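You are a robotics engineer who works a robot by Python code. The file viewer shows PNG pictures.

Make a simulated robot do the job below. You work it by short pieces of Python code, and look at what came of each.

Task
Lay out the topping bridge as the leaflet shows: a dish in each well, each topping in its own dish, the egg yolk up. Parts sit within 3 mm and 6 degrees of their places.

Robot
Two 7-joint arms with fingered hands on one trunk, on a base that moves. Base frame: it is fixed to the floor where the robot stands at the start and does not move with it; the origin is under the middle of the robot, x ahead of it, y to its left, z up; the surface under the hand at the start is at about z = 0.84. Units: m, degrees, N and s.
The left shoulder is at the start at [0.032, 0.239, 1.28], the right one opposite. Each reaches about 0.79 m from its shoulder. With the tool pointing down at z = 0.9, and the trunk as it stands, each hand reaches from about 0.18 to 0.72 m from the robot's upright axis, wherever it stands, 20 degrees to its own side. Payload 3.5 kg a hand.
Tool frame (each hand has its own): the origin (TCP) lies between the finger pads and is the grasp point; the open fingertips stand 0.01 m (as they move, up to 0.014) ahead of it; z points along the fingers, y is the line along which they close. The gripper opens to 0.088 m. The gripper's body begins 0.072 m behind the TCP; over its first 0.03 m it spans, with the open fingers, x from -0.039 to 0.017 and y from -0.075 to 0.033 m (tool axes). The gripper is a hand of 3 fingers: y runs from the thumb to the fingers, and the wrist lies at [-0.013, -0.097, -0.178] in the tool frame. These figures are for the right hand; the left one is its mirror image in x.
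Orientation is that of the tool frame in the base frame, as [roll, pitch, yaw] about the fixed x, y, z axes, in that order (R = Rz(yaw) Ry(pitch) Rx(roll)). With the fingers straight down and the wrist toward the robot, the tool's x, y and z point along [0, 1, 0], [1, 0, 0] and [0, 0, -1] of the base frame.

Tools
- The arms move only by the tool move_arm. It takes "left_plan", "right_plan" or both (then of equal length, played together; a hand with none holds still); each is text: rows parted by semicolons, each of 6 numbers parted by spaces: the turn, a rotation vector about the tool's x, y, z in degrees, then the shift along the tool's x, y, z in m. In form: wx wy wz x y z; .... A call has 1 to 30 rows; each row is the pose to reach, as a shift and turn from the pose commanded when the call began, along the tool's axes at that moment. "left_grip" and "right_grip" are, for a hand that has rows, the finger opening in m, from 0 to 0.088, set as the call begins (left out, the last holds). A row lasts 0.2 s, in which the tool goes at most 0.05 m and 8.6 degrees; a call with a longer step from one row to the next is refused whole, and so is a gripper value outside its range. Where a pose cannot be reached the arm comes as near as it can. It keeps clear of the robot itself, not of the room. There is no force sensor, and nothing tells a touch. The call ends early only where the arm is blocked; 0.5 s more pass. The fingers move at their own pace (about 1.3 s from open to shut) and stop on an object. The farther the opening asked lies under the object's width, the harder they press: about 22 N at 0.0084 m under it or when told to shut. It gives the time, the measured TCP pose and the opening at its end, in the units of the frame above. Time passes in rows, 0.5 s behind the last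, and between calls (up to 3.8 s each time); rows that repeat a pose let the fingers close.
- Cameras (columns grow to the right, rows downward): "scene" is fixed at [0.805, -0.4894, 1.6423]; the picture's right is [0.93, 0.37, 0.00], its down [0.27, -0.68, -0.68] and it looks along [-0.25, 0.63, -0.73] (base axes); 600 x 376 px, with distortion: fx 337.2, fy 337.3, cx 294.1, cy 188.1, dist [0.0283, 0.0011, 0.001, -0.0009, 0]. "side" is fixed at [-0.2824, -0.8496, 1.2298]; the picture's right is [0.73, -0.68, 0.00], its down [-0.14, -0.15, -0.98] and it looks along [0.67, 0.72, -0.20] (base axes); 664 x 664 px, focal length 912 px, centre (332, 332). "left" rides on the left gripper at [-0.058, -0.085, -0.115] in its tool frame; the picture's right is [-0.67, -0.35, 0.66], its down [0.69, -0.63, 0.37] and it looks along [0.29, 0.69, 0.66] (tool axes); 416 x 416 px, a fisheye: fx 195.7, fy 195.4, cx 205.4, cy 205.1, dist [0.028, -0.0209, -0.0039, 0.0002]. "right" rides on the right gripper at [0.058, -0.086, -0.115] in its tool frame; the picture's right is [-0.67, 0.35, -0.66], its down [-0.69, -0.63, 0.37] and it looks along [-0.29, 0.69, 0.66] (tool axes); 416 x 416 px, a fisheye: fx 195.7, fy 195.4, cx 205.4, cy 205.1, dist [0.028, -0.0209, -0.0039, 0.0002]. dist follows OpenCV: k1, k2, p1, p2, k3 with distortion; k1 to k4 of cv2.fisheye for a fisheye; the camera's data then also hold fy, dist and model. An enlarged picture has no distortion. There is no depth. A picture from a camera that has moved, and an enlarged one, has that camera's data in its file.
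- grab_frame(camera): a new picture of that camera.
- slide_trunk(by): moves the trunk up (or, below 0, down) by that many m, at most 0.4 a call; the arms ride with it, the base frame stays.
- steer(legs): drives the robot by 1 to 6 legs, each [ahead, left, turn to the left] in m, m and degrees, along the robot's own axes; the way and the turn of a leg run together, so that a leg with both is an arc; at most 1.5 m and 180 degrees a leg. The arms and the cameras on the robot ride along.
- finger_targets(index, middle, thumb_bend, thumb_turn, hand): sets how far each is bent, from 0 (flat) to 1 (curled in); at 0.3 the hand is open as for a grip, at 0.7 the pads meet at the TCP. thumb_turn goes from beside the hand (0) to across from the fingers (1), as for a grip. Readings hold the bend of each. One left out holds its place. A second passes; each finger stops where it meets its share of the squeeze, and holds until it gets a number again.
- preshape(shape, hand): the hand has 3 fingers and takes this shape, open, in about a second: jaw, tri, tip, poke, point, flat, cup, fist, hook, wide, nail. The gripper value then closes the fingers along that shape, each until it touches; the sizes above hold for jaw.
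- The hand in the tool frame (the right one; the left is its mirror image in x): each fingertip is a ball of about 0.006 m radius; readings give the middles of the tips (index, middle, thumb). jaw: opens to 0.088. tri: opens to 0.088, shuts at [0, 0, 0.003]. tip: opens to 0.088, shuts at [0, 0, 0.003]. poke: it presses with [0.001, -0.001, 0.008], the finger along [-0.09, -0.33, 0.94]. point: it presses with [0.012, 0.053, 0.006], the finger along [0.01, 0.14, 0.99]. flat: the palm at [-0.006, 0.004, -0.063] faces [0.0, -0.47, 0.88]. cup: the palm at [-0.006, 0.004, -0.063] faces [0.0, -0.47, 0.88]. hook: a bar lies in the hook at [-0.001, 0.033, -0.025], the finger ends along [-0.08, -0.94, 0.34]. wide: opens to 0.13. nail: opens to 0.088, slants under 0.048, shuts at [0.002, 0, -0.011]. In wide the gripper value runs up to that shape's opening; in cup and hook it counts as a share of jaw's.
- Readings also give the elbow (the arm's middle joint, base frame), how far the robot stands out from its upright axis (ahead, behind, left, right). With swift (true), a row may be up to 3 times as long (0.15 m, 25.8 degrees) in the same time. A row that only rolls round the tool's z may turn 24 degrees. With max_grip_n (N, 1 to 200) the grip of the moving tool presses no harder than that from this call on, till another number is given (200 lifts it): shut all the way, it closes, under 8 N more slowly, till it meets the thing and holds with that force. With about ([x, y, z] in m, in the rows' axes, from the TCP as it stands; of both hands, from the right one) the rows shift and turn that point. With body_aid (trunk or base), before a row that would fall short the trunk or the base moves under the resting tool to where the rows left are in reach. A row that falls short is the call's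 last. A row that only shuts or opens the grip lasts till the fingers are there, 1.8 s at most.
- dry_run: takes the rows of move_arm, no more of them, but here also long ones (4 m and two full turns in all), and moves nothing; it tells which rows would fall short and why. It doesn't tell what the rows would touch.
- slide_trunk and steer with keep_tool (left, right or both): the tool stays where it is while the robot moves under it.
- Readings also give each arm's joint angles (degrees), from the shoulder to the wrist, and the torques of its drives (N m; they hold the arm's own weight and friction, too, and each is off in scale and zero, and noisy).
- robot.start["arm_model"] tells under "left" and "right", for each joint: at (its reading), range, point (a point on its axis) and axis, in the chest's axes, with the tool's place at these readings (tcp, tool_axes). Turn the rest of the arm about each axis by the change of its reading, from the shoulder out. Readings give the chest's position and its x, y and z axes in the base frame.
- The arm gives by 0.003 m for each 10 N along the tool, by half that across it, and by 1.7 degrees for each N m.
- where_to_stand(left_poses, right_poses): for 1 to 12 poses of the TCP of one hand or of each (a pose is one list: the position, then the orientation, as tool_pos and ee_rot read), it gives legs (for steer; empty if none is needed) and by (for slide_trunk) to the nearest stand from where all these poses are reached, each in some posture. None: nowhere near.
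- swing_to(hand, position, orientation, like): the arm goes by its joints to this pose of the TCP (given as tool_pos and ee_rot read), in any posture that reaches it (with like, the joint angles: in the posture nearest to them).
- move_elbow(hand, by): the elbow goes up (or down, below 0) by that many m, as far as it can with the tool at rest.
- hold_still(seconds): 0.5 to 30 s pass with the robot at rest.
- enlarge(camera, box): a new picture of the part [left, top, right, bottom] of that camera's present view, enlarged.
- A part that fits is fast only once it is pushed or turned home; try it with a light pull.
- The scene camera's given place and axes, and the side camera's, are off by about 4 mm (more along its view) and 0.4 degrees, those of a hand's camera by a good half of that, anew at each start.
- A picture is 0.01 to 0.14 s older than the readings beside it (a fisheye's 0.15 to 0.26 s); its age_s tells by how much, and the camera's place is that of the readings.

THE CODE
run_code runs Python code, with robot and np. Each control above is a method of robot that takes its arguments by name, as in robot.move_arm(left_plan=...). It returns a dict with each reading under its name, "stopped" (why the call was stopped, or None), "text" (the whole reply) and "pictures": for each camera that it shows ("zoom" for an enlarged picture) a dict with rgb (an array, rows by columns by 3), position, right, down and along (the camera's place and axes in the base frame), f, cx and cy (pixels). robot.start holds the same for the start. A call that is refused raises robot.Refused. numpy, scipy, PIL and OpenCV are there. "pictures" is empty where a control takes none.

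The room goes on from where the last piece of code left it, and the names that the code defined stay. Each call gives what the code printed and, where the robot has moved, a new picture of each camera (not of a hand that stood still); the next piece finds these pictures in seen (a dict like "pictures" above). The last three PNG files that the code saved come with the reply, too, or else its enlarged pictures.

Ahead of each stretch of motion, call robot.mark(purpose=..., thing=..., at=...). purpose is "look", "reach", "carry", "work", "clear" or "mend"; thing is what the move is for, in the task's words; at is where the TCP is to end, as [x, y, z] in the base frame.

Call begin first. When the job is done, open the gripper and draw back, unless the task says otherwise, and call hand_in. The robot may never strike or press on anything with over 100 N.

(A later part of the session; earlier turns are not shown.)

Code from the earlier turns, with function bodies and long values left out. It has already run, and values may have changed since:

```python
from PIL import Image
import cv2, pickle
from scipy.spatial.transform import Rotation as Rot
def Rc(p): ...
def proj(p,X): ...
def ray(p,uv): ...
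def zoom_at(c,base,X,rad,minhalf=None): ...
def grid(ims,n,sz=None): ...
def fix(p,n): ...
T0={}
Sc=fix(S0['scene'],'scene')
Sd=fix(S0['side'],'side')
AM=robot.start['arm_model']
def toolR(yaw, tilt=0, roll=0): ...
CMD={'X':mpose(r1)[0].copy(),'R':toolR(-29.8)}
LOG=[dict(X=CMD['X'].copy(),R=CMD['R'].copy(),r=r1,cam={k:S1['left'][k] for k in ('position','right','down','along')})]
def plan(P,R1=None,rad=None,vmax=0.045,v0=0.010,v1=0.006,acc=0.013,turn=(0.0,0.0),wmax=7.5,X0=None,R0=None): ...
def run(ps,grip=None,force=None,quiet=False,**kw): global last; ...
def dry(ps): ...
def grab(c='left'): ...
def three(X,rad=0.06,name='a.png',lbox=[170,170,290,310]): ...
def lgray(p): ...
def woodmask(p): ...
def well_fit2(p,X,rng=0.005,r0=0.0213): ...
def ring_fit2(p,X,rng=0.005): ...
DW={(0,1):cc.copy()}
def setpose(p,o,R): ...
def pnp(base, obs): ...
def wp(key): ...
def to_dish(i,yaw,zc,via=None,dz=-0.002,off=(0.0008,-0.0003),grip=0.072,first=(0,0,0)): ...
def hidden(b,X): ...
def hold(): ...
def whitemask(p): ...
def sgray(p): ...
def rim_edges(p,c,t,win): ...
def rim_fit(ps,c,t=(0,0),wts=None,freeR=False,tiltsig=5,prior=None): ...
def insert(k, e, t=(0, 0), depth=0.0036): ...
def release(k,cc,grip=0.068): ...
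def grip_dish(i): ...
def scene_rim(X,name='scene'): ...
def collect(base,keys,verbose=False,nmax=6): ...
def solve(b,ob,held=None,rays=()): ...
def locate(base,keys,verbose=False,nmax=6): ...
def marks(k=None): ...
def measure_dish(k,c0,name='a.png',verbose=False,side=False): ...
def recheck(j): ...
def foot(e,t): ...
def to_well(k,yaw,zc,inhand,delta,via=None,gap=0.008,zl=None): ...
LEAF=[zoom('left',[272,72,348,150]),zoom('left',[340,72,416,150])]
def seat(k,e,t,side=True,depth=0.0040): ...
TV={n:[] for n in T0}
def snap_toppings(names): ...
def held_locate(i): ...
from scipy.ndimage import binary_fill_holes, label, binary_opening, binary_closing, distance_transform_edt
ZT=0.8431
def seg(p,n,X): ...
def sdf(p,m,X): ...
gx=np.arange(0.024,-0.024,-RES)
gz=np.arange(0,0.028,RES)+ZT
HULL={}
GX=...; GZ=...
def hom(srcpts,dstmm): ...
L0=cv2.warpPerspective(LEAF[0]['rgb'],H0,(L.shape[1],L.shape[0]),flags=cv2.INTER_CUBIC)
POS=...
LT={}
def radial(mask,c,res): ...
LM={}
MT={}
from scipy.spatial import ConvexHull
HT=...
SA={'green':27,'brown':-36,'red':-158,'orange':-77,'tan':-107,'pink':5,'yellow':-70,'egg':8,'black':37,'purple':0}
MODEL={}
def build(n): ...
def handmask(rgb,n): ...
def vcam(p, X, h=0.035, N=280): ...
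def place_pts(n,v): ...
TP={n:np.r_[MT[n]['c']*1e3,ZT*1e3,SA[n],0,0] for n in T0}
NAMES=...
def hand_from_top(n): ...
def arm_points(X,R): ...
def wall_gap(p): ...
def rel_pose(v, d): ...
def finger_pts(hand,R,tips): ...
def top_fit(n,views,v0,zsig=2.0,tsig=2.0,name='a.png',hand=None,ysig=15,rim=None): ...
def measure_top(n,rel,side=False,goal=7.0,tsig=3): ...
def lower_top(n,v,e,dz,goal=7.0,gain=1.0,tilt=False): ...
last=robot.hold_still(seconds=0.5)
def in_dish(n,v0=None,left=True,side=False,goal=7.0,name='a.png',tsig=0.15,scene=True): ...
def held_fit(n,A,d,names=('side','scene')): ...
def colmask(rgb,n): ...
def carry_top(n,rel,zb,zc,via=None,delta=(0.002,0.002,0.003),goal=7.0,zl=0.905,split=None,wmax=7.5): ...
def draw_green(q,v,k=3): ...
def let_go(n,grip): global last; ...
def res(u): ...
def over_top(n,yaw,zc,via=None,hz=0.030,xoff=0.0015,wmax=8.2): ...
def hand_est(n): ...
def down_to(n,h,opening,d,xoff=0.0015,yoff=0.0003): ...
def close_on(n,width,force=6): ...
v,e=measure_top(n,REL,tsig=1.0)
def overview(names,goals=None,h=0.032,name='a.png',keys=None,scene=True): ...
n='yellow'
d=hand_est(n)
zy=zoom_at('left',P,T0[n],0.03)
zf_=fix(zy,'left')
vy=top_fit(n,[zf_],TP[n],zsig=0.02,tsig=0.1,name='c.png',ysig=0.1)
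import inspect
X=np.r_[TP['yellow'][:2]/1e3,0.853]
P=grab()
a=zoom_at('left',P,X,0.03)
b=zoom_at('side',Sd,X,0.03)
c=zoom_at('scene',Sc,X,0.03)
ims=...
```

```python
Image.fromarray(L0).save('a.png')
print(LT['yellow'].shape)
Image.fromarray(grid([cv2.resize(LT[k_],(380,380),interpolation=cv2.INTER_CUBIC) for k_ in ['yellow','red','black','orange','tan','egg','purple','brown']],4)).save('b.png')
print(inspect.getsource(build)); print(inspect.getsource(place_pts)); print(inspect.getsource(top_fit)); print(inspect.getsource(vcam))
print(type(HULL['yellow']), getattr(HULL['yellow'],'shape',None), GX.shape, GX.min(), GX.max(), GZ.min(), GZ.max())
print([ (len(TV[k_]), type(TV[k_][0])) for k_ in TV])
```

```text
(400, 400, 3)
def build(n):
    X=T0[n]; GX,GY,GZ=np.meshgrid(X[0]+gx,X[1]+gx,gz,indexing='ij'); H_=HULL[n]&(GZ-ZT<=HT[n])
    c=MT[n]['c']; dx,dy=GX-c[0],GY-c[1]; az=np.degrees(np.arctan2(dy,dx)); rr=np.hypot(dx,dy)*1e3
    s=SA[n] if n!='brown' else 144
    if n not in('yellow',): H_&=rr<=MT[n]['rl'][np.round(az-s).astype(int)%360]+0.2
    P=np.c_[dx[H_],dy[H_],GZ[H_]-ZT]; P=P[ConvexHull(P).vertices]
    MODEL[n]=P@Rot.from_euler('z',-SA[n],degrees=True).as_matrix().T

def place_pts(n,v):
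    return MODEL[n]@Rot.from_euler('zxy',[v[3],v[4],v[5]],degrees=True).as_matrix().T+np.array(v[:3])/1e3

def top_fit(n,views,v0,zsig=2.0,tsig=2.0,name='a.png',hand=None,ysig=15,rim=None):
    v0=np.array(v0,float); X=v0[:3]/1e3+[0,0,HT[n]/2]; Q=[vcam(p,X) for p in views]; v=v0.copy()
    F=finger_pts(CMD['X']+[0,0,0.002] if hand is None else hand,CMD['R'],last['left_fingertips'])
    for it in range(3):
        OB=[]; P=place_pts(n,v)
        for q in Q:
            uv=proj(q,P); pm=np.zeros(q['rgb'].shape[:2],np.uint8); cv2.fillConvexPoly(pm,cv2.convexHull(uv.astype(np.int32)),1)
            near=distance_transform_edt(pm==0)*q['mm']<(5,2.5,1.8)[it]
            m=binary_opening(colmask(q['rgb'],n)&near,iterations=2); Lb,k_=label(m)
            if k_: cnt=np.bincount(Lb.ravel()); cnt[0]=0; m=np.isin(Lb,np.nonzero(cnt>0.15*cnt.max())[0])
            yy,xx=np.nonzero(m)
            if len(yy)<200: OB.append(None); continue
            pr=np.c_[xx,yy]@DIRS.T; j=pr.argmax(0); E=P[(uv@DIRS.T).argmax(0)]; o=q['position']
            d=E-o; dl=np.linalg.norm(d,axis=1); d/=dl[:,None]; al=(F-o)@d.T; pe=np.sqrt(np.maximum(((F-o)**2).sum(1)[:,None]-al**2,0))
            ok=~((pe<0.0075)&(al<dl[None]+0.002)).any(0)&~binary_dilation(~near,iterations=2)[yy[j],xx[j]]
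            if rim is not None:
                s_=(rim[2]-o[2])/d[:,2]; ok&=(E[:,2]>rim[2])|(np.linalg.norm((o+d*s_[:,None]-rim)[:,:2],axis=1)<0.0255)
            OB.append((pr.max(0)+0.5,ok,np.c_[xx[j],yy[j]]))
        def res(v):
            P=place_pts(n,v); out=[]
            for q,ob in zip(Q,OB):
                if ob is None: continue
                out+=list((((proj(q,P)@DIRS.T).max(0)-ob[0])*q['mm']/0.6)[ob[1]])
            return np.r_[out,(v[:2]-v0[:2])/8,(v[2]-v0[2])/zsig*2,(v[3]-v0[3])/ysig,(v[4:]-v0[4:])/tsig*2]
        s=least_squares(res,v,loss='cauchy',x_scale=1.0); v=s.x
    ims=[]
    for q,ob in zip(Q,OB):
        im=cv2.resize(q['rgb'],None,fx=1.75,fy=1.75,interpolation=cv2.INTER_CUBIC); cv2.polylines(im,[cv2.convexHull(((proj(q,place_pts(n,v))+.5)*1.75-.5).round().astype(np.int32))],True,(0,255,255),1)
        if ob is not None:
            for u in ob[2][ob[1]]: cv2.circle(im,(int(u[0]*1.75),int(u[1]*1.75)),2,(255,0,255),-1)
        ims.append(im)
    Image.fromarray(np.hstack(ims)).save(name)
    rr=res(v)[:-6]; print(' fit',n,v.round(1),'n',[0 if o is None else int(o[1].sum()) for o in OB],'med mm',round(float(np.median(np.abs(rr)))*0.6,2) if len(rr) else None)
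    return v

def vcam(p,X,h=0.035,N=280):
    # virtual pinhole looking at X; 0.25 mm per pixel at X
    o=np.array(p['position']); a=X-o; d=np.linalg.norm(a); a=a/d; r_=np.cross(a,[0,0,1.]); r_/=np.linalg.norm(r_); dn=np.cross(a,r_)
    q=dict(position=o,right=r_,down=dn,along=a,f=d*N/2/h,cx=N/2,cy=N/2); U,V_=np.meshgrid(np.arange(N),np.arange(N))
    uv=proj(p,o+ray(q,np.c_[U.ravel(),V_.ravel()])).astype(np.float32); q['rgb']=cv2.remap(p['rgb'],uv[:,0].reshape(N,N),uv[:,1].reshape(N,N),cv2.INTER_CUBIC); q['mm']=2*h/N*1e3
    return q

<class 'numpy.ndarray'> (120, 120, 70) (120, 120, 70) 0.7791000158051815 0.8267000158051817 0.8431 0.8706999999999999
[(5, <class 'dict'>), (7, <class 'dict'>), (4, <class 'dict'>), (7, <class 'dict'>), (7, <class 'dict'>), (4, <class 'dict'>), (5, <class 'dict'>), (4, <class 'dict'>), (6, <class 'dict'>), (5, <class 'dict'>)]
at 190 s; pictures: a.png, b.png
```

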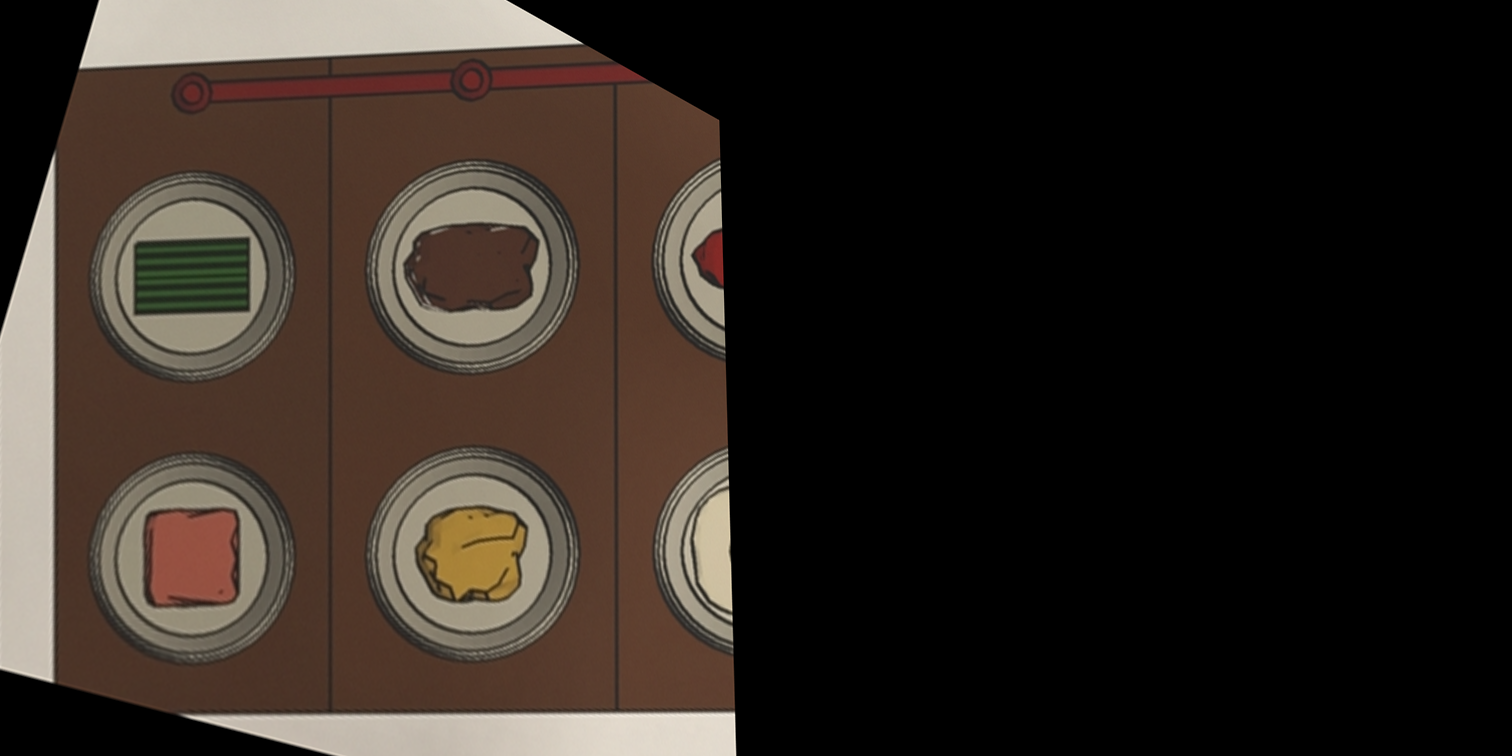

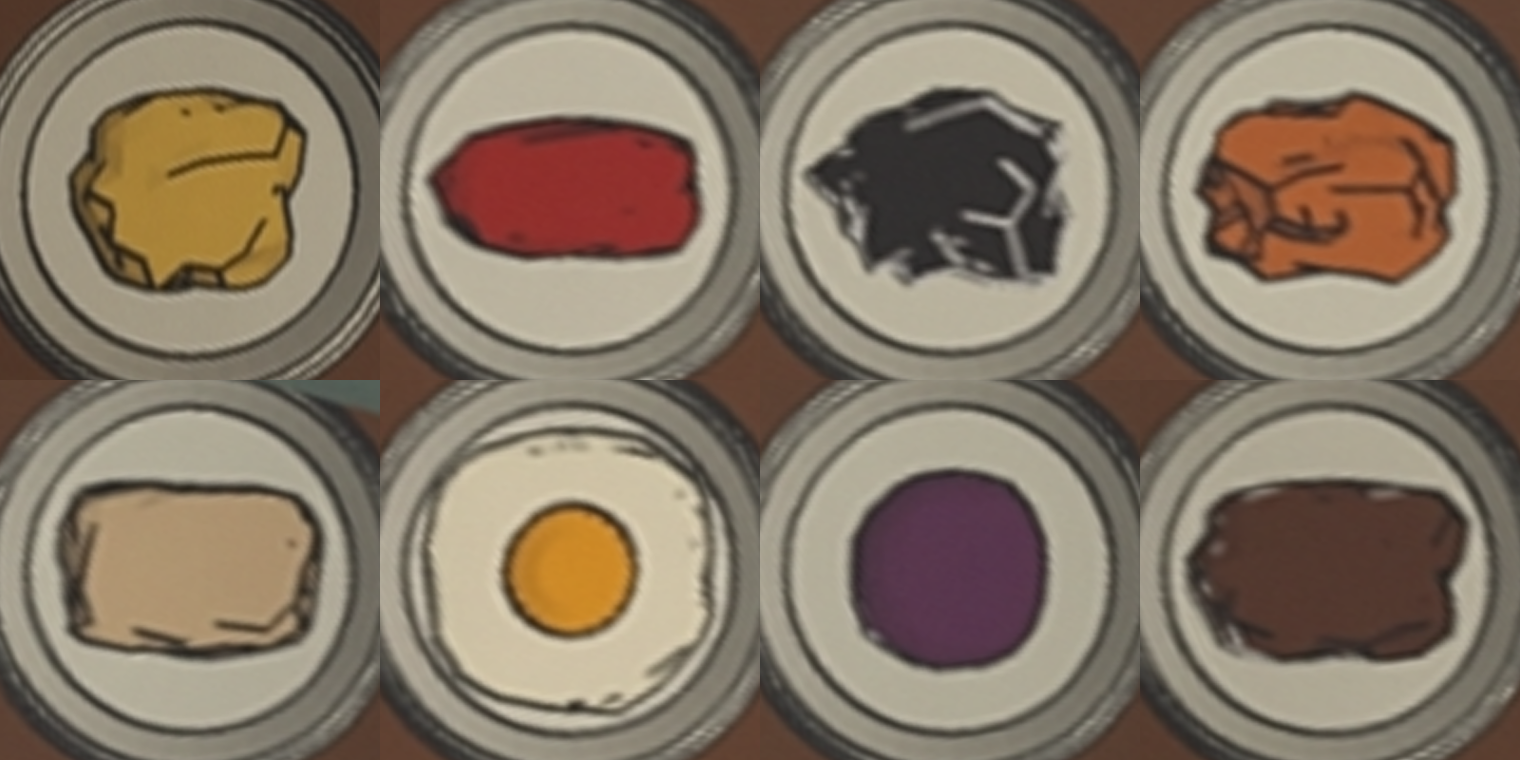

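```python
X=np.r_[TP['yellow'][:2]/1e3,0.853]
P=grab()
hand=CMD['X']+d
# left camera pose from the mount
Pl=dict(a); 
VY=list(TV['yellow'])+[a,fix(b,'side'),fix(c,'scene')]
ims=[]
for p in VY:
    q=vcam(p,X,0.024,384); o=q['position']-X
    im=np.clip(q['rgb']*1.25,0,255).astype(np.uint8).copy()
    cv2.putText(im,f"az {np.degrees(np.arctan2(o[1],o[0])):.0f} el {np.degrees(np.arctan2(o[2],np.hypot(o[0],o[1]))):.0f} d {np.linalg.norm(o):.2f}",(5,20),0,0.6,(255,255,255),1)
    ims.append(im)
Image.fromarray(grid(ims,4)).save('a.png')
```

```text
at 190 s; pictures: a.png
```

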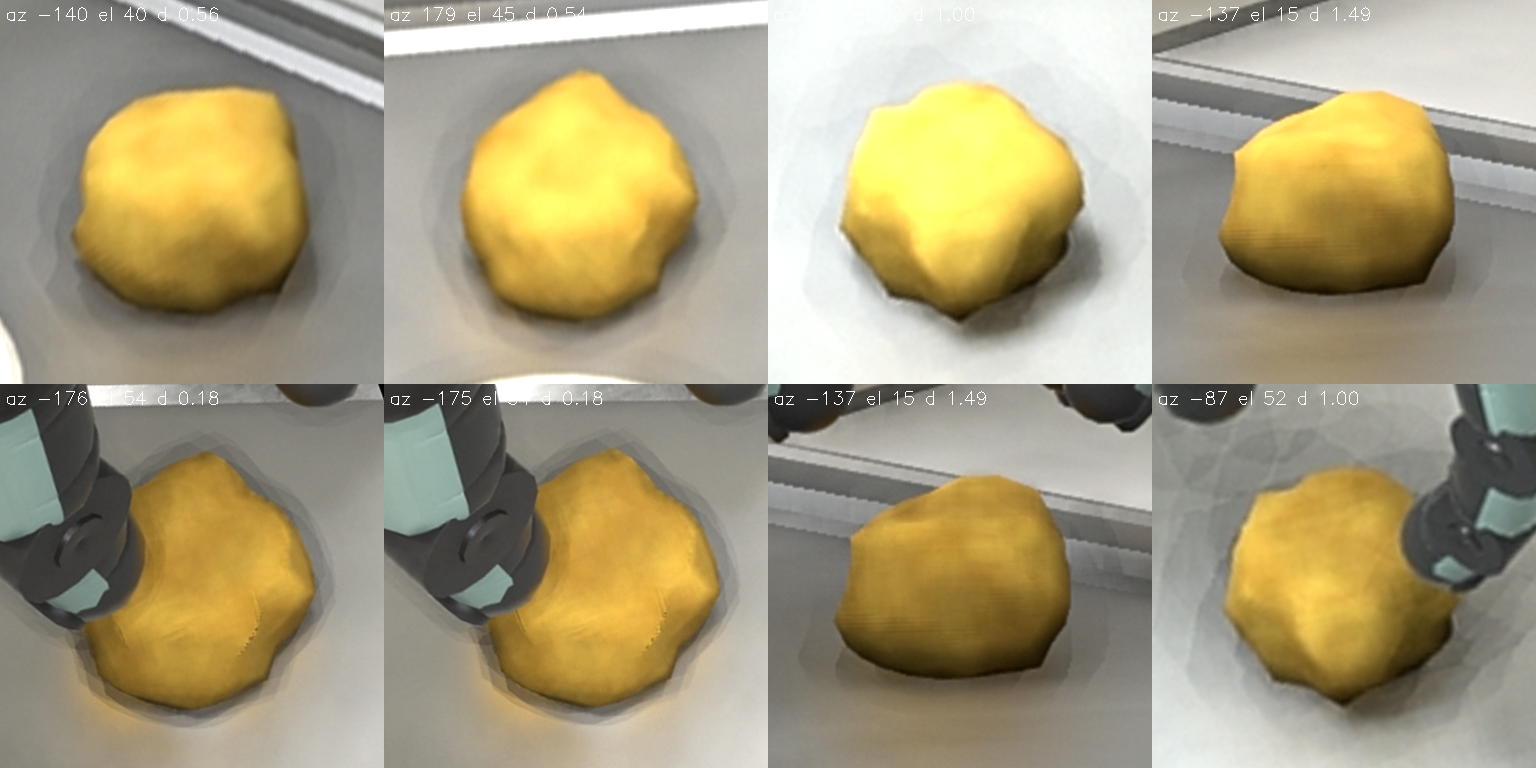

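```python
Q=[vcam(p,X,0.024,384) for p in VY]
def tri_(obs):
    A_=np.zeros((3,3)); b_=np.zeros(3); Ls=[]
    for i,uv in obs:
        q=Q[i]; dd=ray(q,np.array([uv],float))[0]; dd/=np.linalg.norm(dd); M_=np.eye(3)-np.outer(dd,dd); A_+=M_; b_+=M_@q['position']; Ls.append((M_,q['position']))
    p=np.linalg.solve(A_,b_); return p,[round(float(np.linalg.norm(M_@(p-o_))*1e3),1) for M_,o_ in Ls]
FE={'horn':[(0,(277,95)),(1,(199,72)),(4,(210,68)),(3,(266,105))],
    'horn2':[(0,(277,95)),(1,(199,72)),(4,(210,68))],
    'cornerA':[(1,(311,200)),(4,(314,205)),(2,(190,270))],
    'leftup':[(3,(84,152)),(2,(103,108))],
    'leftlow':[(3,(70,235)),(0,(73,235))],
    'foot':[(2,(192,320)),(3,(273,283)),(0,(282,290)),(1,(276,290)),(4,(268,296))]}
for k_,ob in FE.items():
    p,e=tri_(ob); dd=(p-np.r_[X[:2],ZT])*1e3; print(k_,dd.round(1),'r',np.hypot(*dd[:2]).round(1),'az',np.degrees(np.arctan2(dd[1],dd[0])).round(),e)
print(type(LM['yellow']), MT['yellow'].keys())
rl=MT['yellow']['rl']; print(rl[::10].round(1))
# horizontal supports
sup=[]
for i in (0,1,2,3,4):
    q=Q[i]; m=binary_opening(colmask(q['rgb'],'yellow'),iterations=2); Lb,k_=label(m); m=Lb==Lb[192,200]; yy,xx=np.nonzero(m)
    az=np.degrees(np.arctan2(q['right'][1],q['right'][0])); 
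    sup.append((az,(xx.max()+.5-192)*q['mm'])); 
    if i!=4: sup.append((az+180,(192-xx.min()+.5)*q['mm']))
print(np.round(sup,1))
th=np.radians(np.arange(360))
for s_ in range(-180,180,5):
    pts=np.c_[rl*np.cos(th+np.radians(s_)),rl*np.sin(th+np.radians(s_))]
    U_=np.array([[np.cos(np.radians(a_)),np.sin(np.radians(a_))] for a_,_ in sup]); h_=(pts@U_.T).max(0); y_=np.array([w for _,w in sup])-h_
    A_=np.c_[U_,np.ones(len(U_))]; x_=np.linalg.lstsq(A_,y_,rcond=None)[0]; rms=np.sqrt(np.mean((y_-A_@x_)**2))
    if rms<0.45: print(s_,x_.round(1),round(rms,2))
```

```text
horn [13.1 -1.5 18.5] r 13.1 az -7.0 [1.2, 0.4, 0.1, 0.8]
horn2 [15.  -1.3 16.5] r 15.0 az -5.0 [0.3, 0.2, 0.1]
cornerA [ -0.7 -14.4  10.2] r 14.5 az -93.0 [1.1, 0.9, 1.8]
leftup [-11.5   7.9  15.9] r 13.9 az 146.0 [0.2, 0.2]
leftlow [-11.3  10.2   4.7] r 15.2 az 138.0 [0.1, 0.1]
foot [ -0.9 -11.5  -2.5] r 11.5 az -94.0 [1.6, 3.7, 3.9, 3.4, 5.2]
<class 'numpy.ndarray'> dict_keys(['c', 'off', 'mins', 'err', 'rl', 'rh'])
[13.5 13.5 13.9 14.5 14.9 15.5 15.5 14.8 15.8 16.1 16.1 15.5 15.4 15.7 15.8 15.  14.5 14.  13.3 13.5 14.4 15.3 15.9 15.9 15.8 14.6 13.5 13.9 15.3
 16.4 17.1 16.8 15.9 14.7 14.3 13.9]
[[-50.3  14.4]
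 [129.7  14.9]
 [-91.3  15.2]
 [ 88.7  14.4]
 [  2.8  15.2]
 [182.8  14.7]
 [-46.9  13.7]
 [133.1  15.6]
 [-86.2  15.3]]
-70 [-0.2 -0.3 -0.3] 0.44
40 [-0.3 -0.  -1.2] 0.39
45 [-0.2 -0.2 -1. ] 0.35
50 [-0.1 -0.2 -1. ] 0.31
55 [-0.3 -0.1 -1. ] 0.33
60 [-0.6 -0.  -1. ] 0.42
at 190 s; pictures: none, as the robot has not moved
```

```python
for yw in (-83,-73,-53,-30,7):
    H=DW[(3,0)]+[0,0,0.012]; q,e,p=arm_points(H,toolR(yw)); print(yw,q.round(),round(e,4),wall_gap(p), np.round(p,2).tolist())
for yw in (-40,50,20):
    H=np.r_[TP['yellow'][:2]/1e3,0.855]; q,e,p=arm_points(H,toolR(yw)); print('pick',yw,q.round(),round(e,4))
print(last['left_joint angles'], [j['range'] for j in AM['left']['joints']] if 'joints' in AM['left'] else AM['left'].keys())
```

```text
-83 [ -33.   66.   24.   54.  149. -103.  -84.] 0.0002 [0.189, 0.135, 0.078, 0.111] [[0.18, 0.13, 1.27], [0.2, 0.2, 1.28], [0.21, 0.28, 1.25], [0.26, 0.48, 1.18], [0.33, 0.54, 1.15], [0.49, 0.62, 1.09], [0.5, 0.59, 1.04]]
-73 [-37.  64.  27.  59. 147. -95. -78.] 0.0001 [0.183, 0.13, 0.077, 0.11] [[0.18, 0.13, 1.27], [0.2, 0.2, 1.28], [0.2, 0.28, 1.25], [0.24, 0.48, 1.18], [0.31, 0.54, 1.15], [0.48, 0.62, 1.09], [0.49, 0.59, 1.04]]
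-53 [-44.  59.  33.  69. 139. -77. -67.] 0.0001 [0.174, 0.126, 0.084, 0.113] [[0.18, 0.13, 1.27], [0.2, 0.2, 1.28], [0.19, 0.28, 1.25], [0.2, 0.49, 1.18], [0.27, 0.54, 1.15], [0.45, 0.61, 1.09], [0.47, 0.58, 1.04]]
-30 [-52.  55.  34.  81. 127. -55. -50.] 0.0001 [0.167, 0.129, 0.105, 0.126] [[0.18, 0.13, 1.27], [0.19, 0.2, 1.28], [0.18, 0.28, 1.26], [0.17, 0.49, 1.19], [0.24, 0.54, 1.16], [0.42, 0.58, 1.09], [0.44, 0.57, 1.04]]
7 [-62.  57.  29.  97.  75. -29.  21.] 0.0 [0.158, 0.14, 0.161, 0.162] [[0.18, 0.13, 1.27], [0.19, 0.2, 1.29], [0.17, 0.29, 1.27], [0.15, 0.49, 1.23], [0.23, 0.52, 1.18], [0.4, 0.52, 1.09], [0.43, 0.53, 1.04]]
pick -40 [ 28.  47. -18.  55.  82. -52. -11.] 0.0
pick 50 [ 37.  29.  -9.  52.  24. -96. 112.] 0.0001
pick 20 [ 28.  37. -14.  65.  31. -78.  82.] 0.0
[24.5, 51.3, -18.0, 67.5, 70.1, -54.9, 14.0] dict_keys(['at', 'range', 'point', 'axis', 'slides', 'tcp', 'tool_axes', 'P', 'A', 'rg', 'T'])
at 190 s; pictures: none, as the robot has not moved
```

```python
print(AM['left']['range'])
G=np.r_[TP['yellow'][:2]/1e3,0.855]; H=DW[(3,0)]+[0,0,0.012]
for y0,y1 in ((-40,-83),(50,7)):
    ps=[(G,toolR(y0)),(G+[0,0,0.05],toolR(y0)),(np.array([0.62,0.19,0.945]),toolR(y0-10)),(np.array([0.5,0.38,0.955]),toolR(y0-30)),(H+[0,0,0.04],toolR(y1)),(H,toolR(y1))]
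    print(y0,y1,dry(ps))
for L_ in LOG[-60:]:
    yw=np.degrees(np.arctan2(L_['R'][1,1],L_['R'][0,1])); print(L_['r']['time_s'],L_['X'].round(3),round(yw),L_['r']['left_width'],L_['r']['left_joint angles'])
```

```text
[[-66.0, 170.0], [-23.0, 147.0], [-147.0, 147.0], [2.0, 144.0], [-164.0, 164.0], [-164.0, 164.0], [-172.0, 172.0]]
-40 -83 every row is in reach
50 7 every row is in reach
44.8 [0.482 0.597 0.876] 45 0.0506 [-36.8, 32.6, 48.4, 90.2, 49.4, -65.0, 48.8]
46.0 [0.482 0.597 0.876] 45 0.0682 [-36.8, 32.6, 48.4, 90.2, 49.4, -65.0, 48.9]
51.2 [ 0.543 -0.089  0.864] 15 0.0723 [17.1, 5.7, -26.0, 96.0, 15.8, -117.9, 110.1]
52.7 [ 0.543 -0.089  0.864] 15 0.0478 [17.1, 5.7, -26.0, 96.0, 15.7, -117.9, 110.1]
57.6 [0.569 0.528 0.904] 52 0.0505 [-22.2, 36.3, 43.0, 94.4, 42.1, -86.7, 72.3]
58.9 [0.568 0.529 0.894] 52 0.0503 [-22.3, 35.6, 42.3, 93.5, 40.7, -84.6, 71.7]
60.1 [0.568 0.529 0.894] 52 0.0676 [-22.3, 35.6, 42.3, 93.5, 40.7, -84.6, 71.7]
64.3 [0.752 0.042 0.864] 5 0.0716 [28.8, 28.6, -11.6, 70.5, 28.3, -79.4, 71.0]
66.0 [0.752 0.042 0.864] 5 0.0486 [28.8, 28.6, -11.6, 70.5, 28.3, -79.4, 71.0]
70.5 [0.492 0.52  0.904] 45 0.0501 [-36.2, 28.5, 45.2, 107.7, 45.4, -79.7, 64.8]
71.9 [0.491 0.52  0.893] 45 0.0501 [-35.9, 27.9, 44.4, 106.5, 44.0, -77.9, 64.0]
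73.0 [0.491 0.52  0.893] 45 0.0684 [-35.9, 27.9, 44.5, 106.6, 44.0, -77.9, 64.0]
76.5 [0.702 0.139 0.864] 38 0.0719 [17.9, 26.0, -2.1, 84.2, 24.9, -105.6, 103.7]
78.2 [0.702 0.139 0.864] 38 0.0493 [18.0, 26.0, -2.1, 84.1, 24.9, -105.5, 103.6]
81.4 [0.581 0.451 0.921] 52 0.0504 [-17.5, 33.0, 37.7, 105.7, 41.5, -102.2, 84.6]
82.6 [0.58  0.452 0.91 ] 52 0.0504 [-18.0, 32.4, 36.9, 104.7, 39.9, -99.7, 84.1]
83.8 [0.58  0.452 0.91 ] 52 0.0677 [-18.0, 32.4, 36.9, 104.7, 39.9, -99.7, 84.1]
87.1 [0.624 0.132 0.864] 10 0.0713 [0.5, 29.4, -4.1, 106.9, 28.9, -93.6, 80.0]
88.8 [0.624 0.132 0.864] 10 0.0491 [0.5, 29.4, -4.1, 106.9, 28.9, -93.6, 80.0]
92.7 [0.5   0.442 0.922] 45 0.0503 [-32.9, 25.3, 40.0, 121.4, 43.8, -95.6, 77.9]
94.2 [0.502 0.443 0.91 ] 45 0.0503 [-33.1, 24.4, 39.5, 119.1, 41.8, -90.0, 75.9]
95.3 [0.502 0.443 0.91 ] 45 0.0673 [-33.1, 24.4, 39.4, 119.1, 41.8, -90.0, 75.9]
99.0 [ 0.544 -0.005  0.865] -35 0.0716 [2.1, 28.4, -17.7, 113.7, 37.0, -81.3, 46.5]
101.3 [ 0.544 -0.005  0.865] -35 0.0515 [2.1, 28.5, -17.7, 113.6, 36.9, -81.1, 46.4]
105.4 [0.588 0.376 0.906] -39 0.0515 [-29.1, 51.9, 28.7, 92.3, 100.7, -65.7, -23.2]
106.8 [0.589 0.375 0.893] -39 0.0515 [-27.9, 50.7, 27.4, 90.8, 99.6, -64.9, -24.7]
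108.0 [0.589 0.375 0.893] -39 0.0699 [-27.9, 50.7, 27.4, 90.8, 99.6, -64.9, -24.7]
112.4 [ 0.776 -0.102  0.864] -30 0.0743 [49.8, 21.7, -21.9, 38.5, 42.9, -52.1, 25.1]
113.9 [ 0.776 -0.102  0.864] -30 0.0493 [49.8, 21.7, -21.9, 38.5, 42.9, -52.1, 25.1]
118.7 [0.509 0.365 0.906] -35 0.0503 [-46.6, 49.1, 29.3, 109.2, 93.6, -52.9, -17.1]
120.1 [0.512 0.364 0.893] -35 0.0503 [-44.8, 48.3, 27.4, 107.2, 92.6, -52.1, -18.5]
121.2 [0.512 0.364 0.893] -35 0.0674 [-44.8, 48.3, 27.4, 107.2, 92.6, -52.1, -18.4]
125.6 [ 0.631 -0.129  0.864] -28 0.0722 [29.3, 20.2, -27.1, 82.4, 31.8, -78.4, 58.1]
127.1 [ 0.631 -0.129  0.864] -28 0.0499 [29.3, 20.2, -27.1, 82.3, 31.8, -78.4, 58.1]
130.7 [0.521 0.287 0.889] -30 0.0508 [-40.5, 52.3, 16.0, 117.2, 67.2, -48.0, 13.1]
132.8 [0.521 0.288 0.876] -30 0.0508 [-39.2, 50.1, 14.3, 116.1, 62.9, -47.3, 12.5]
134.0 [0.521 0.288 0.876] -30 0.0693 [-39.2, 50.1, 14.3, 116.1, 62.9, -47.3, 12.5]
136.8 [0.55  0.057 0.883] 5 0.0693 [-1.8, 19.0, -11.6, 119.4, 23.4, -106.1, 83.5]
138.1 [0.549 0.058 0.854] 5 0.039 [-2.9, 20.1, -14.1, 114.9, 19.5, -99.1, 83.8]
139.1 [0.549 0.058 0.854] 5 0.0266 [-2.9, 20.1, -14.0, 114.9, 19.5, -99.1, 83.8]
143.8 [0.481 0.597 0.891] 10 0.0253 [-45.5, 41.4, 45.6, 81.1, 87.9, -51.4, -5.7]
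144.7 [0.481 0.597 0.885] 8 0.0253 [-44.2, 41.5, 45.5, 78.6, 90.9, -52.0, -11.1]
145.8 [0.481 0.597 0.885] 8 0.0284 [-44.2, 41.4, 45.6, 78.6, 91.2, -51.9, -11.8]
151.8 [ 0.701 -0.109  0.883] 27 0.0287 [45.1, 9.0, -17.6, 55.2, 18.3, -102.8, 111.0]
152.9 [ 0.7   -0.108  0.855] 27 0.0324 [45.2, 8.7, -19.7, 49.8, 16.2, -96.4, 111.2]
154.0 [ 0.7   -0.108  0.855] 27 0.0127 [45.2, 8.7, -19.7, 49.8, 16.2, -96.5, 111.1]
155.2 [ 0.7   -0.108  0.877] 27 0.008 [45.0, 9.7, -19.4, 54.7, 19.4, -102.0, 111.9]
159.2 [ 0.701 -0.107  0.853] -68 0.0443 [43.1, 31.1, -34.5, 53.4, 80.6, -54.7, -15.7]
159.9 [ 0.701 -0.107  0.853] -68 0.0313 [43.2, 31.1, -34.5, 53.4, 80.6, -54.8, -15.6]
161.3 [ 0.68  -0.048  0.911] -57 0.028 [33.5, 45.5, -32.8, 82.1, 72.6, -61.7, 14.3]
166.8 [0.559 0.608 0.891] 97 0.0279 [-21.4, 58.7, 23.8, 69.6, 57.0, -98.3, 126.4]
167.5 [0.558 0.606 0.887] 94 0.0279 [-22.3, 58.4, 23.3, 70.4, 56.1, -96.2, 124.5]
169.5 [0.558 0.606 0.887] 94 0.0368 [-22.1, 58.4, 23.2, 70.3, 56.0, -96.2, 124.5]
175.4 [ 0.713 -0.18   0.883] -36 0.0381 [52.1, 23.1, -42.4, 51.4, 48.3, -57.2, 43.4]
176.6 [ 0.714 -0.18   0.854] -36 0.0375 [52.7, 20.0, -43.3, 42.8, 47.0, -49.9, 38.9]
177.6 [ 0.714 -0.18   0.854] -36 0.0191 [52.8, 19.9, -43.3, 42.6, 47.2, -50.0, 38.8]
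183.0 [0.568 0.53  0.909] 6 0.0188 [-47.1, 62.4, 26.4, 84.3, 84.0, -36.2, 13.8]
184.1 [0.569 0.529 0.902] 5 0.0188 [-45.6, 61.8, 25.3, 83.0, 85.5, -35.6, 10.0]
185.2 [0.569 0.529 0.902] 5 0.023 [-45.8, 61.8, 25.4, 83.0, 85.6, -35.6, 9.9]
189.6 [0.772 0.135 0.883] -30 0.0254 [24.5, 51.3, -18.0, 67.5, 70.1, -54.9, 14.0]
at 190 s; pictures: scene, side
```

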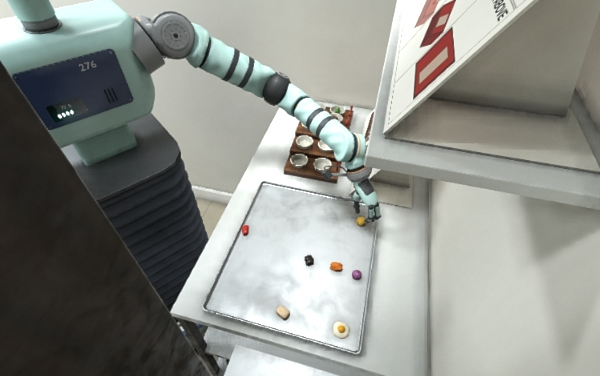

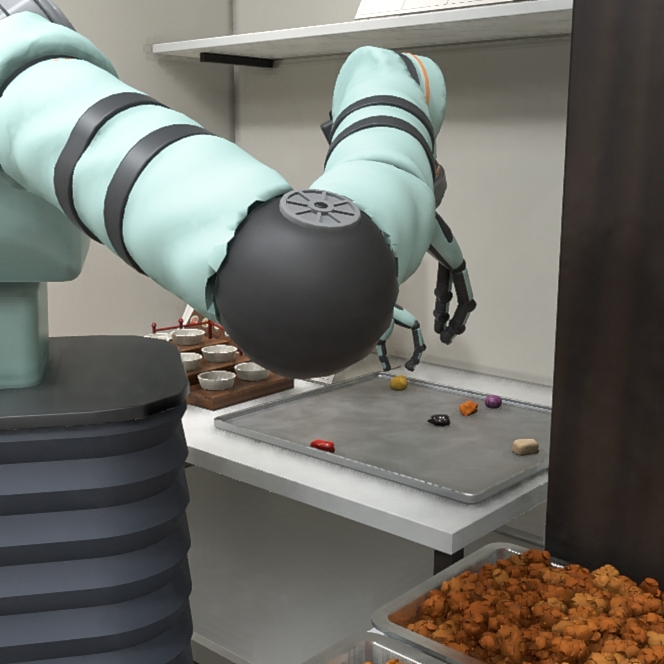

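```python
n='yellow'; SA[n]=50.0
X0_=T0[n]; GX,GY,GZ=np.meshgrid(X0_[0]+gx,X0_[1]+gx,gz,indexing='ij'); H_=HULL[n]&(GZ-ZT<=HT[n])
c_=TP[n][:2]/1e3; dx,dy=GX-c_[0],GY-c_[1]; az=np.degrees(np.arctan2(dy,dx)); rr=np.hypot(dx,dy)*1e3
H_&=rr<=MT[n]['rl'][np.round(az-50).astype(int)%360]-0.6
Pm=np.c_[dx[H_],dy[H_],GZ[H_]-ZT]; Pm=Pm[ConvexHull(Pm).vertices]
MODEL[n]=Pm@Rot.from_euler('z',-50,degrees=True).as_matrix().T; TP[n][3]=50.0
print('model extents',(MODEL[n].min(0)*1e3).round(1),(MODEL[n].max(0)*1e3).round(1))
def down_to(n,h,opening,d,xoff=0.0015,yoff=0.0003,yaw=None):
    Rg=CMD['R'] if yaw is None else toolR(yaw)
    G=np.r_[TP[n][:2]/1e3-d[:2],ZT+h+0.002]-Rg@np.array([xoff,yoff,0]); X=CMD['X']
    ps=plan([np.r_[G[:2],X[2]-0.012],G],Rg,rad=[0.008],v0=0.005,v1=0.002,acc=0.005,turn=(0,0.010))
    tq=np.array(last['left_joint torques']); r=run(ps,grip=opening); print(' dtorque',(np.array(r['left_joint torques'])-tq).round(1),r['left_fingertips']); return r
robot.mark(purpose='reach',thing=NAMES[n],at=[0.7737,0.1364,0.853])
down_to(n,0.0095,0.043,d,yaw=-42,yoff=-0.0002)
A=three(np.r_[TP[n][:2]/1e3,0.858],0.035,lbox=[175,185,265,275],name='b.png')
```

```text
model extents [-13.1 -14.3   0. ] [13.1 15.5 20.8]
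t 190.8 rows 4 cmd [0.7732 0.1354 0.8546] err mm [-0.4  0.1  0.2] deg [ 0.13  0.15 -0.  ] w 0.0422 q [27.5, 47.9, -17.7, 55.5, 83.4, -52.8, -13.5] elbow [0.4423, 0.2952, 1.1054]
 dtorque [ 1.1 -0.6 -0.5  0.3  0.1  0.   0. ] [[-0.0048, 0.028, 0.0042], [0.0099, 0.027, 0.0032], [0.0002, -0.0276, 0.0033]]
at 191 s; pictures: scene, left, side, b.png
```

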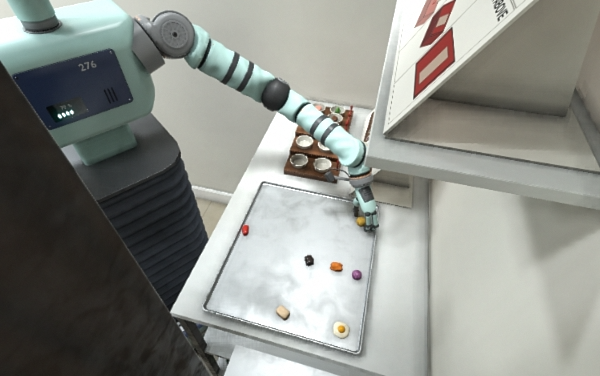

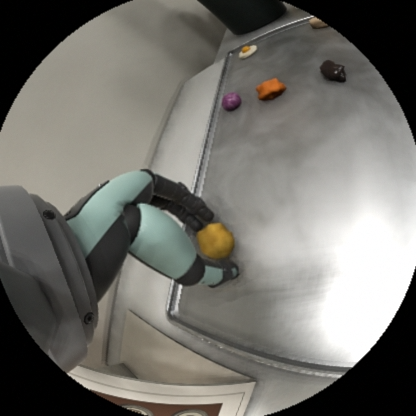

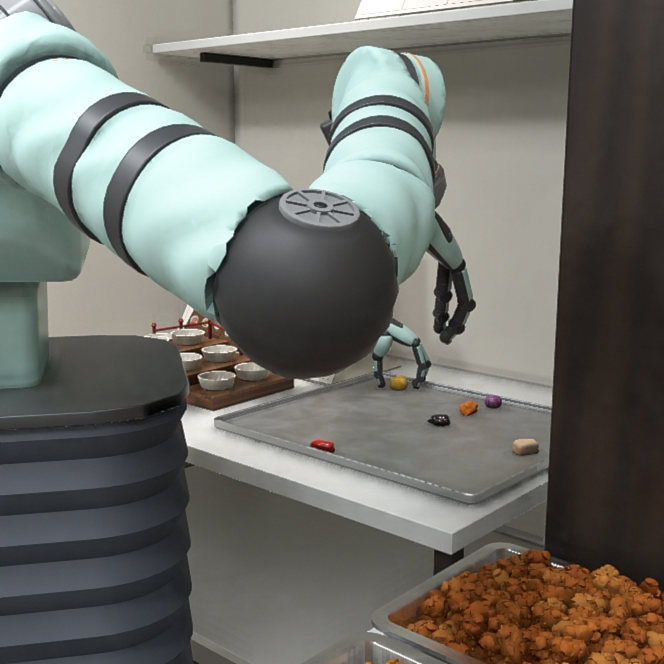

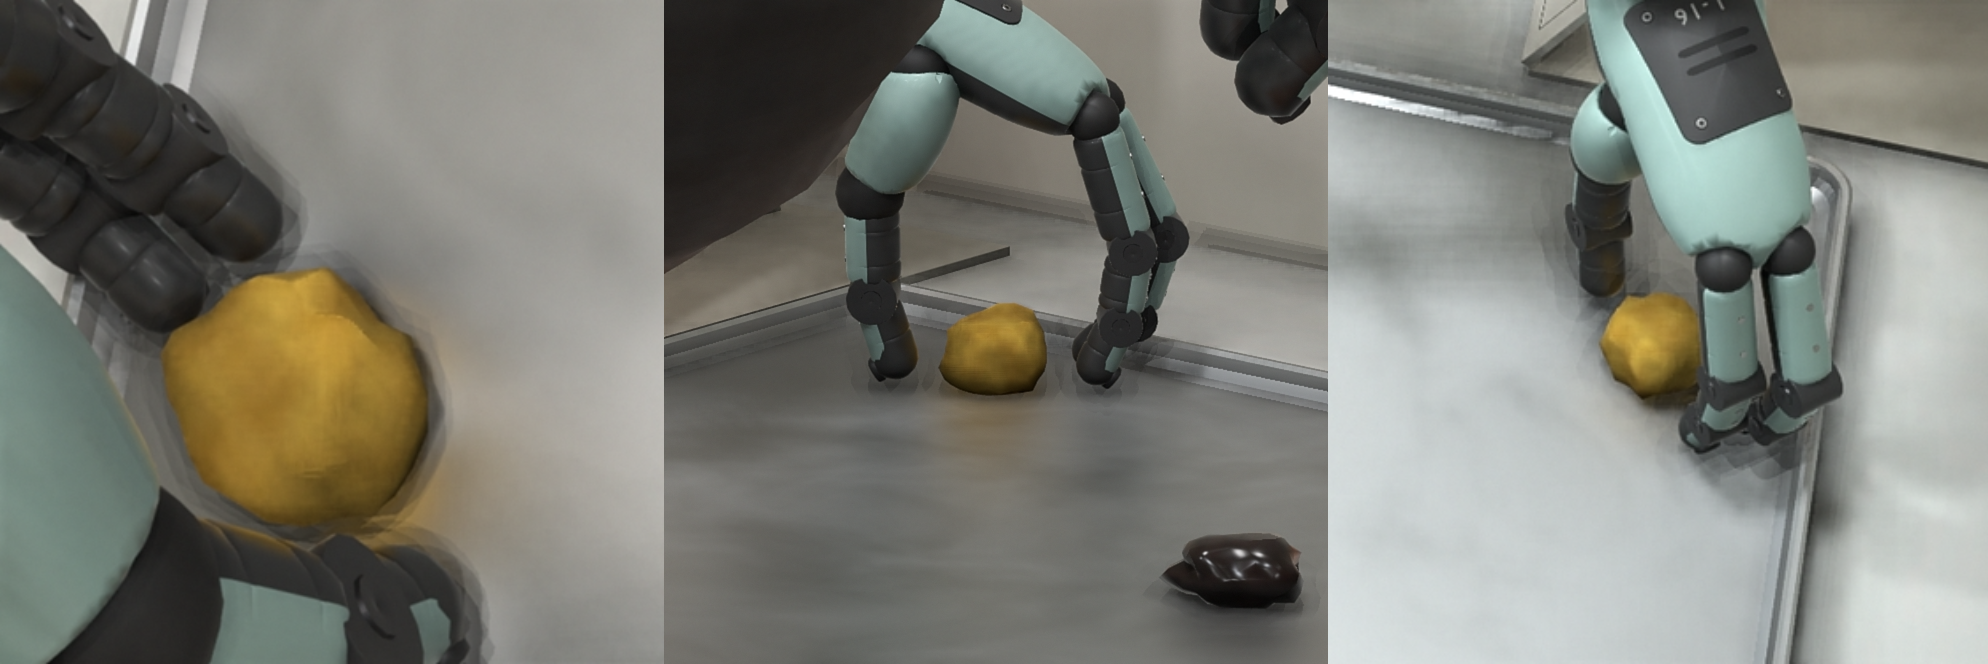

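```python
A=close_on(n,0.020)
v=held_fit(n,A,d)
```

```text
t 192.1 rows 2 cmd [0.7732 0.1354 0.8546] err mm [-0.2  0.4  0.3] deg [0.21 0.08 0.  ] w 0.0242 q [27.5, 47.9, -17.7, 55.5, 83.3, -52.8, -13.4] elbow [0.4402, 0.2947, 1.1068]
 tips [[-0.005, 0.0174, 0.0035], [0.0095, 0.0166, 0.0032], [0.0005, -0.019, 0.0019]] [0.6, 0.6, 0.58, 1.0]
 fit yellow [774.  135.8 843.2  47.7   0.3  -2.3] n [32, 26] med mm 0.15
 moved [ 0.3 -0.6  0.1 -2.3  0.3 -2.3]
at 192 s; pictures: scene, left, side, b.png, a.png
```

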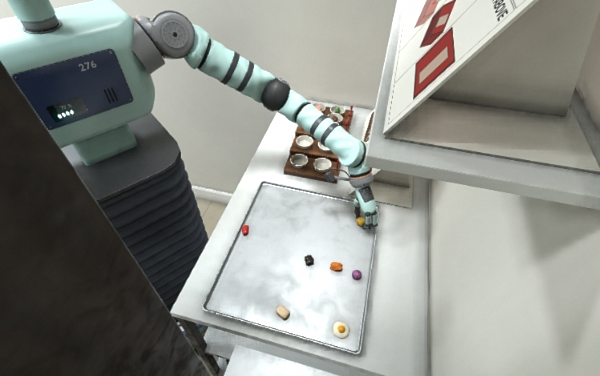

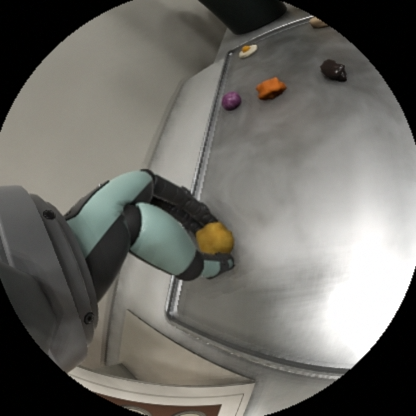

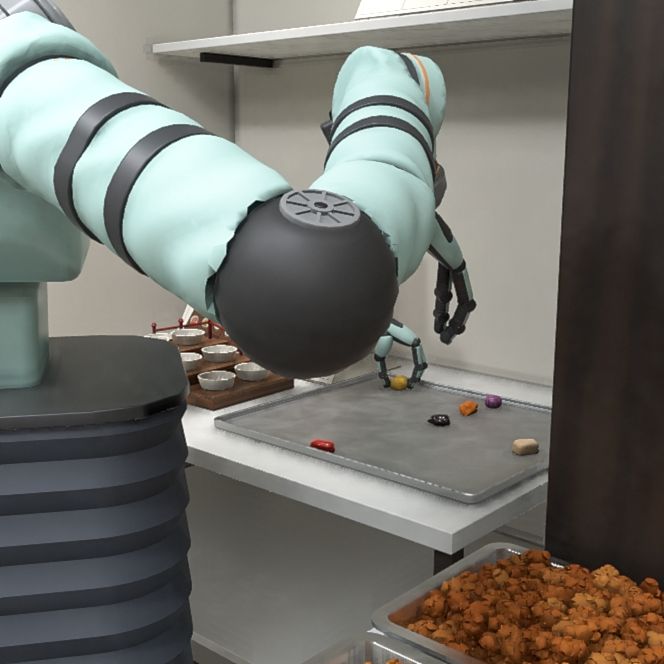

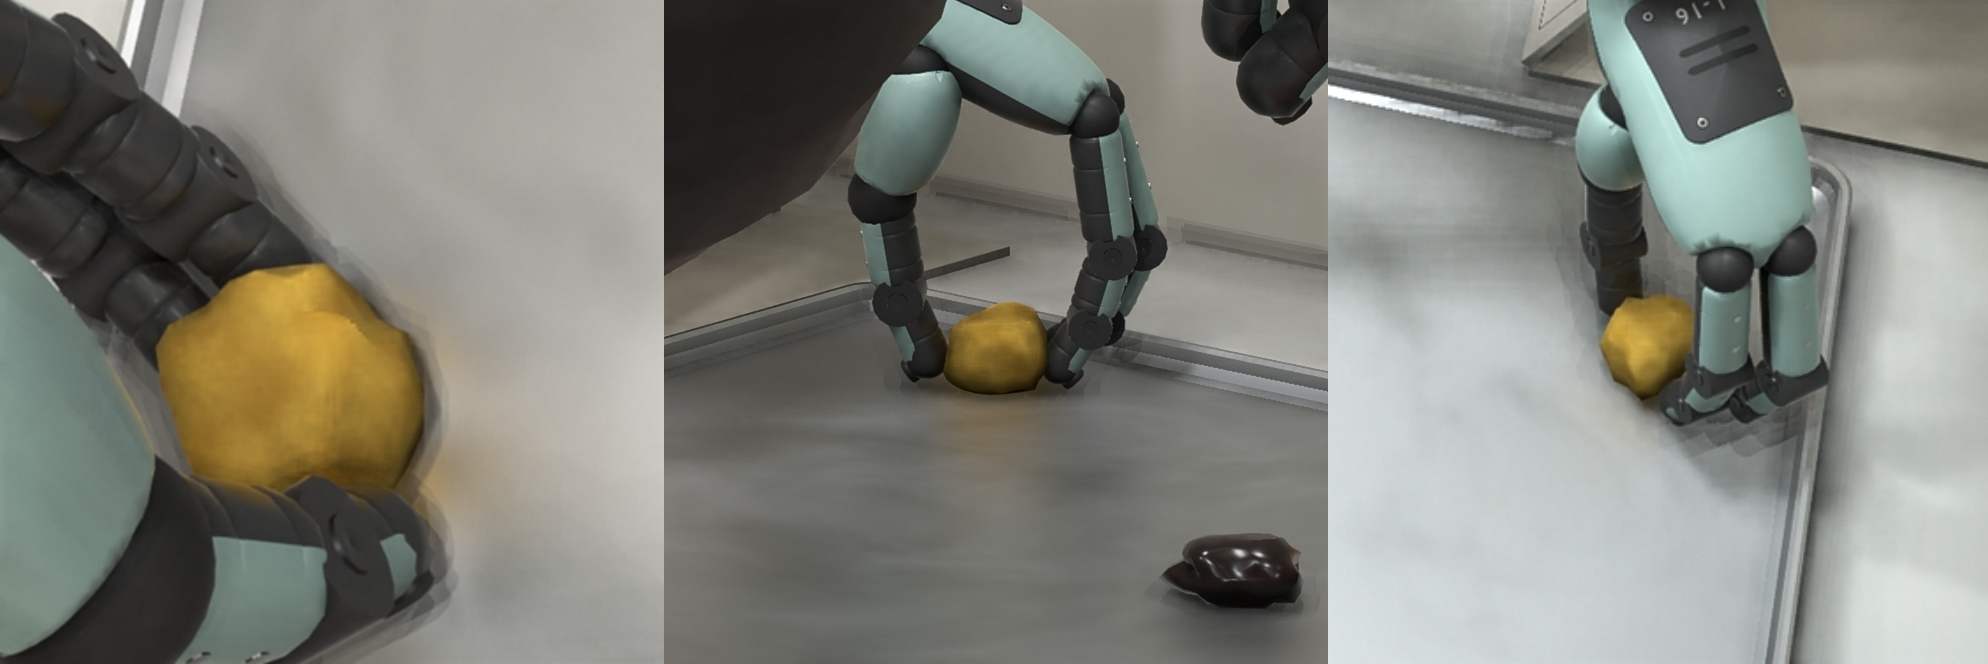

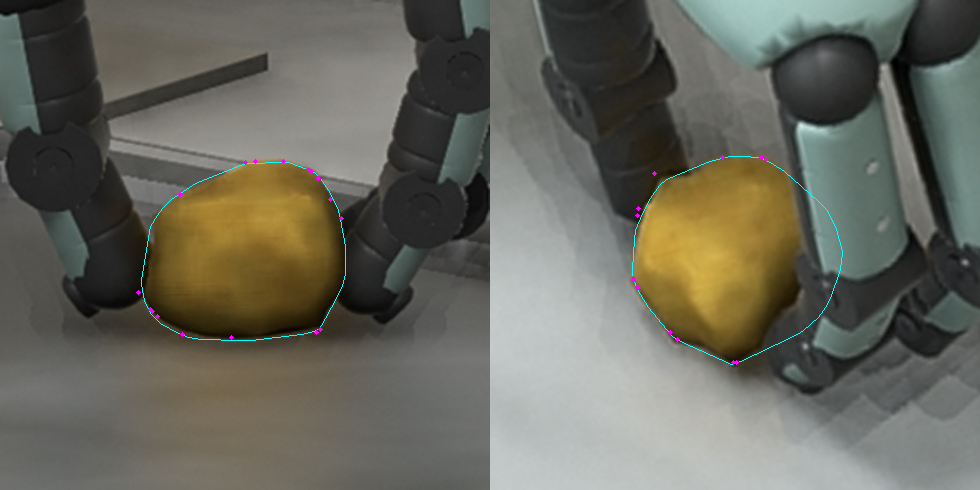

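```python
REL=rel_pose(v,d+[0,0,.0005]); print(REL); GRIPMIN=0.0215
carry_top(n,REL,0.002,0.952,via=[(0.585,0.175,0.935),(0.505,0.37,0.955)],delta=(0.0015,0.002,0.003),goal=7,split=None,wmax=7.5)
v,e=measure_top(n,REL)
```

```text
(array([0.0013, 0.0004, 0.0139]), np.float64(89.71266081401154))
ik [ -34.   65.   25.   56.  149. -103.  -83.] 0.0001 wall gaps [0.187, 0.134, 0.079, 0.112]
rows 18
every row is in reach
t 196.0 rows 18 cmd [0.4907 0.5207 0.9098] err mm [0.3 0.8 2.6] deg [ 0.01 -0.1   0.01] w 0.0222 q [-33.9, 64.4, 27.4, 56.0, 147.4, -105.1, -81.2] elbow [0.2564, 0.4787, 1.1819]
 pnp n 5 [-1.8  4.7  2.2] [0.07 0.07 0.17] maxres 4.9 hand-cmd [-0.3  4.6  5.1] sd [0.55 0.46 0.56]
 fit yellow [488.9 525.1 904.4  11.4  -0.3   0.4] n [32, 0] med mm 0.14
OFFSET from dish rim centre [-4.6  2.6  7.6] yaw err 4.4 tilt [-0.3  0.4] predicted [-1.8  2.6  4.1] tip over rim 14.1
at 196 s; pictures: scene, left, side, b.png, a.png
```

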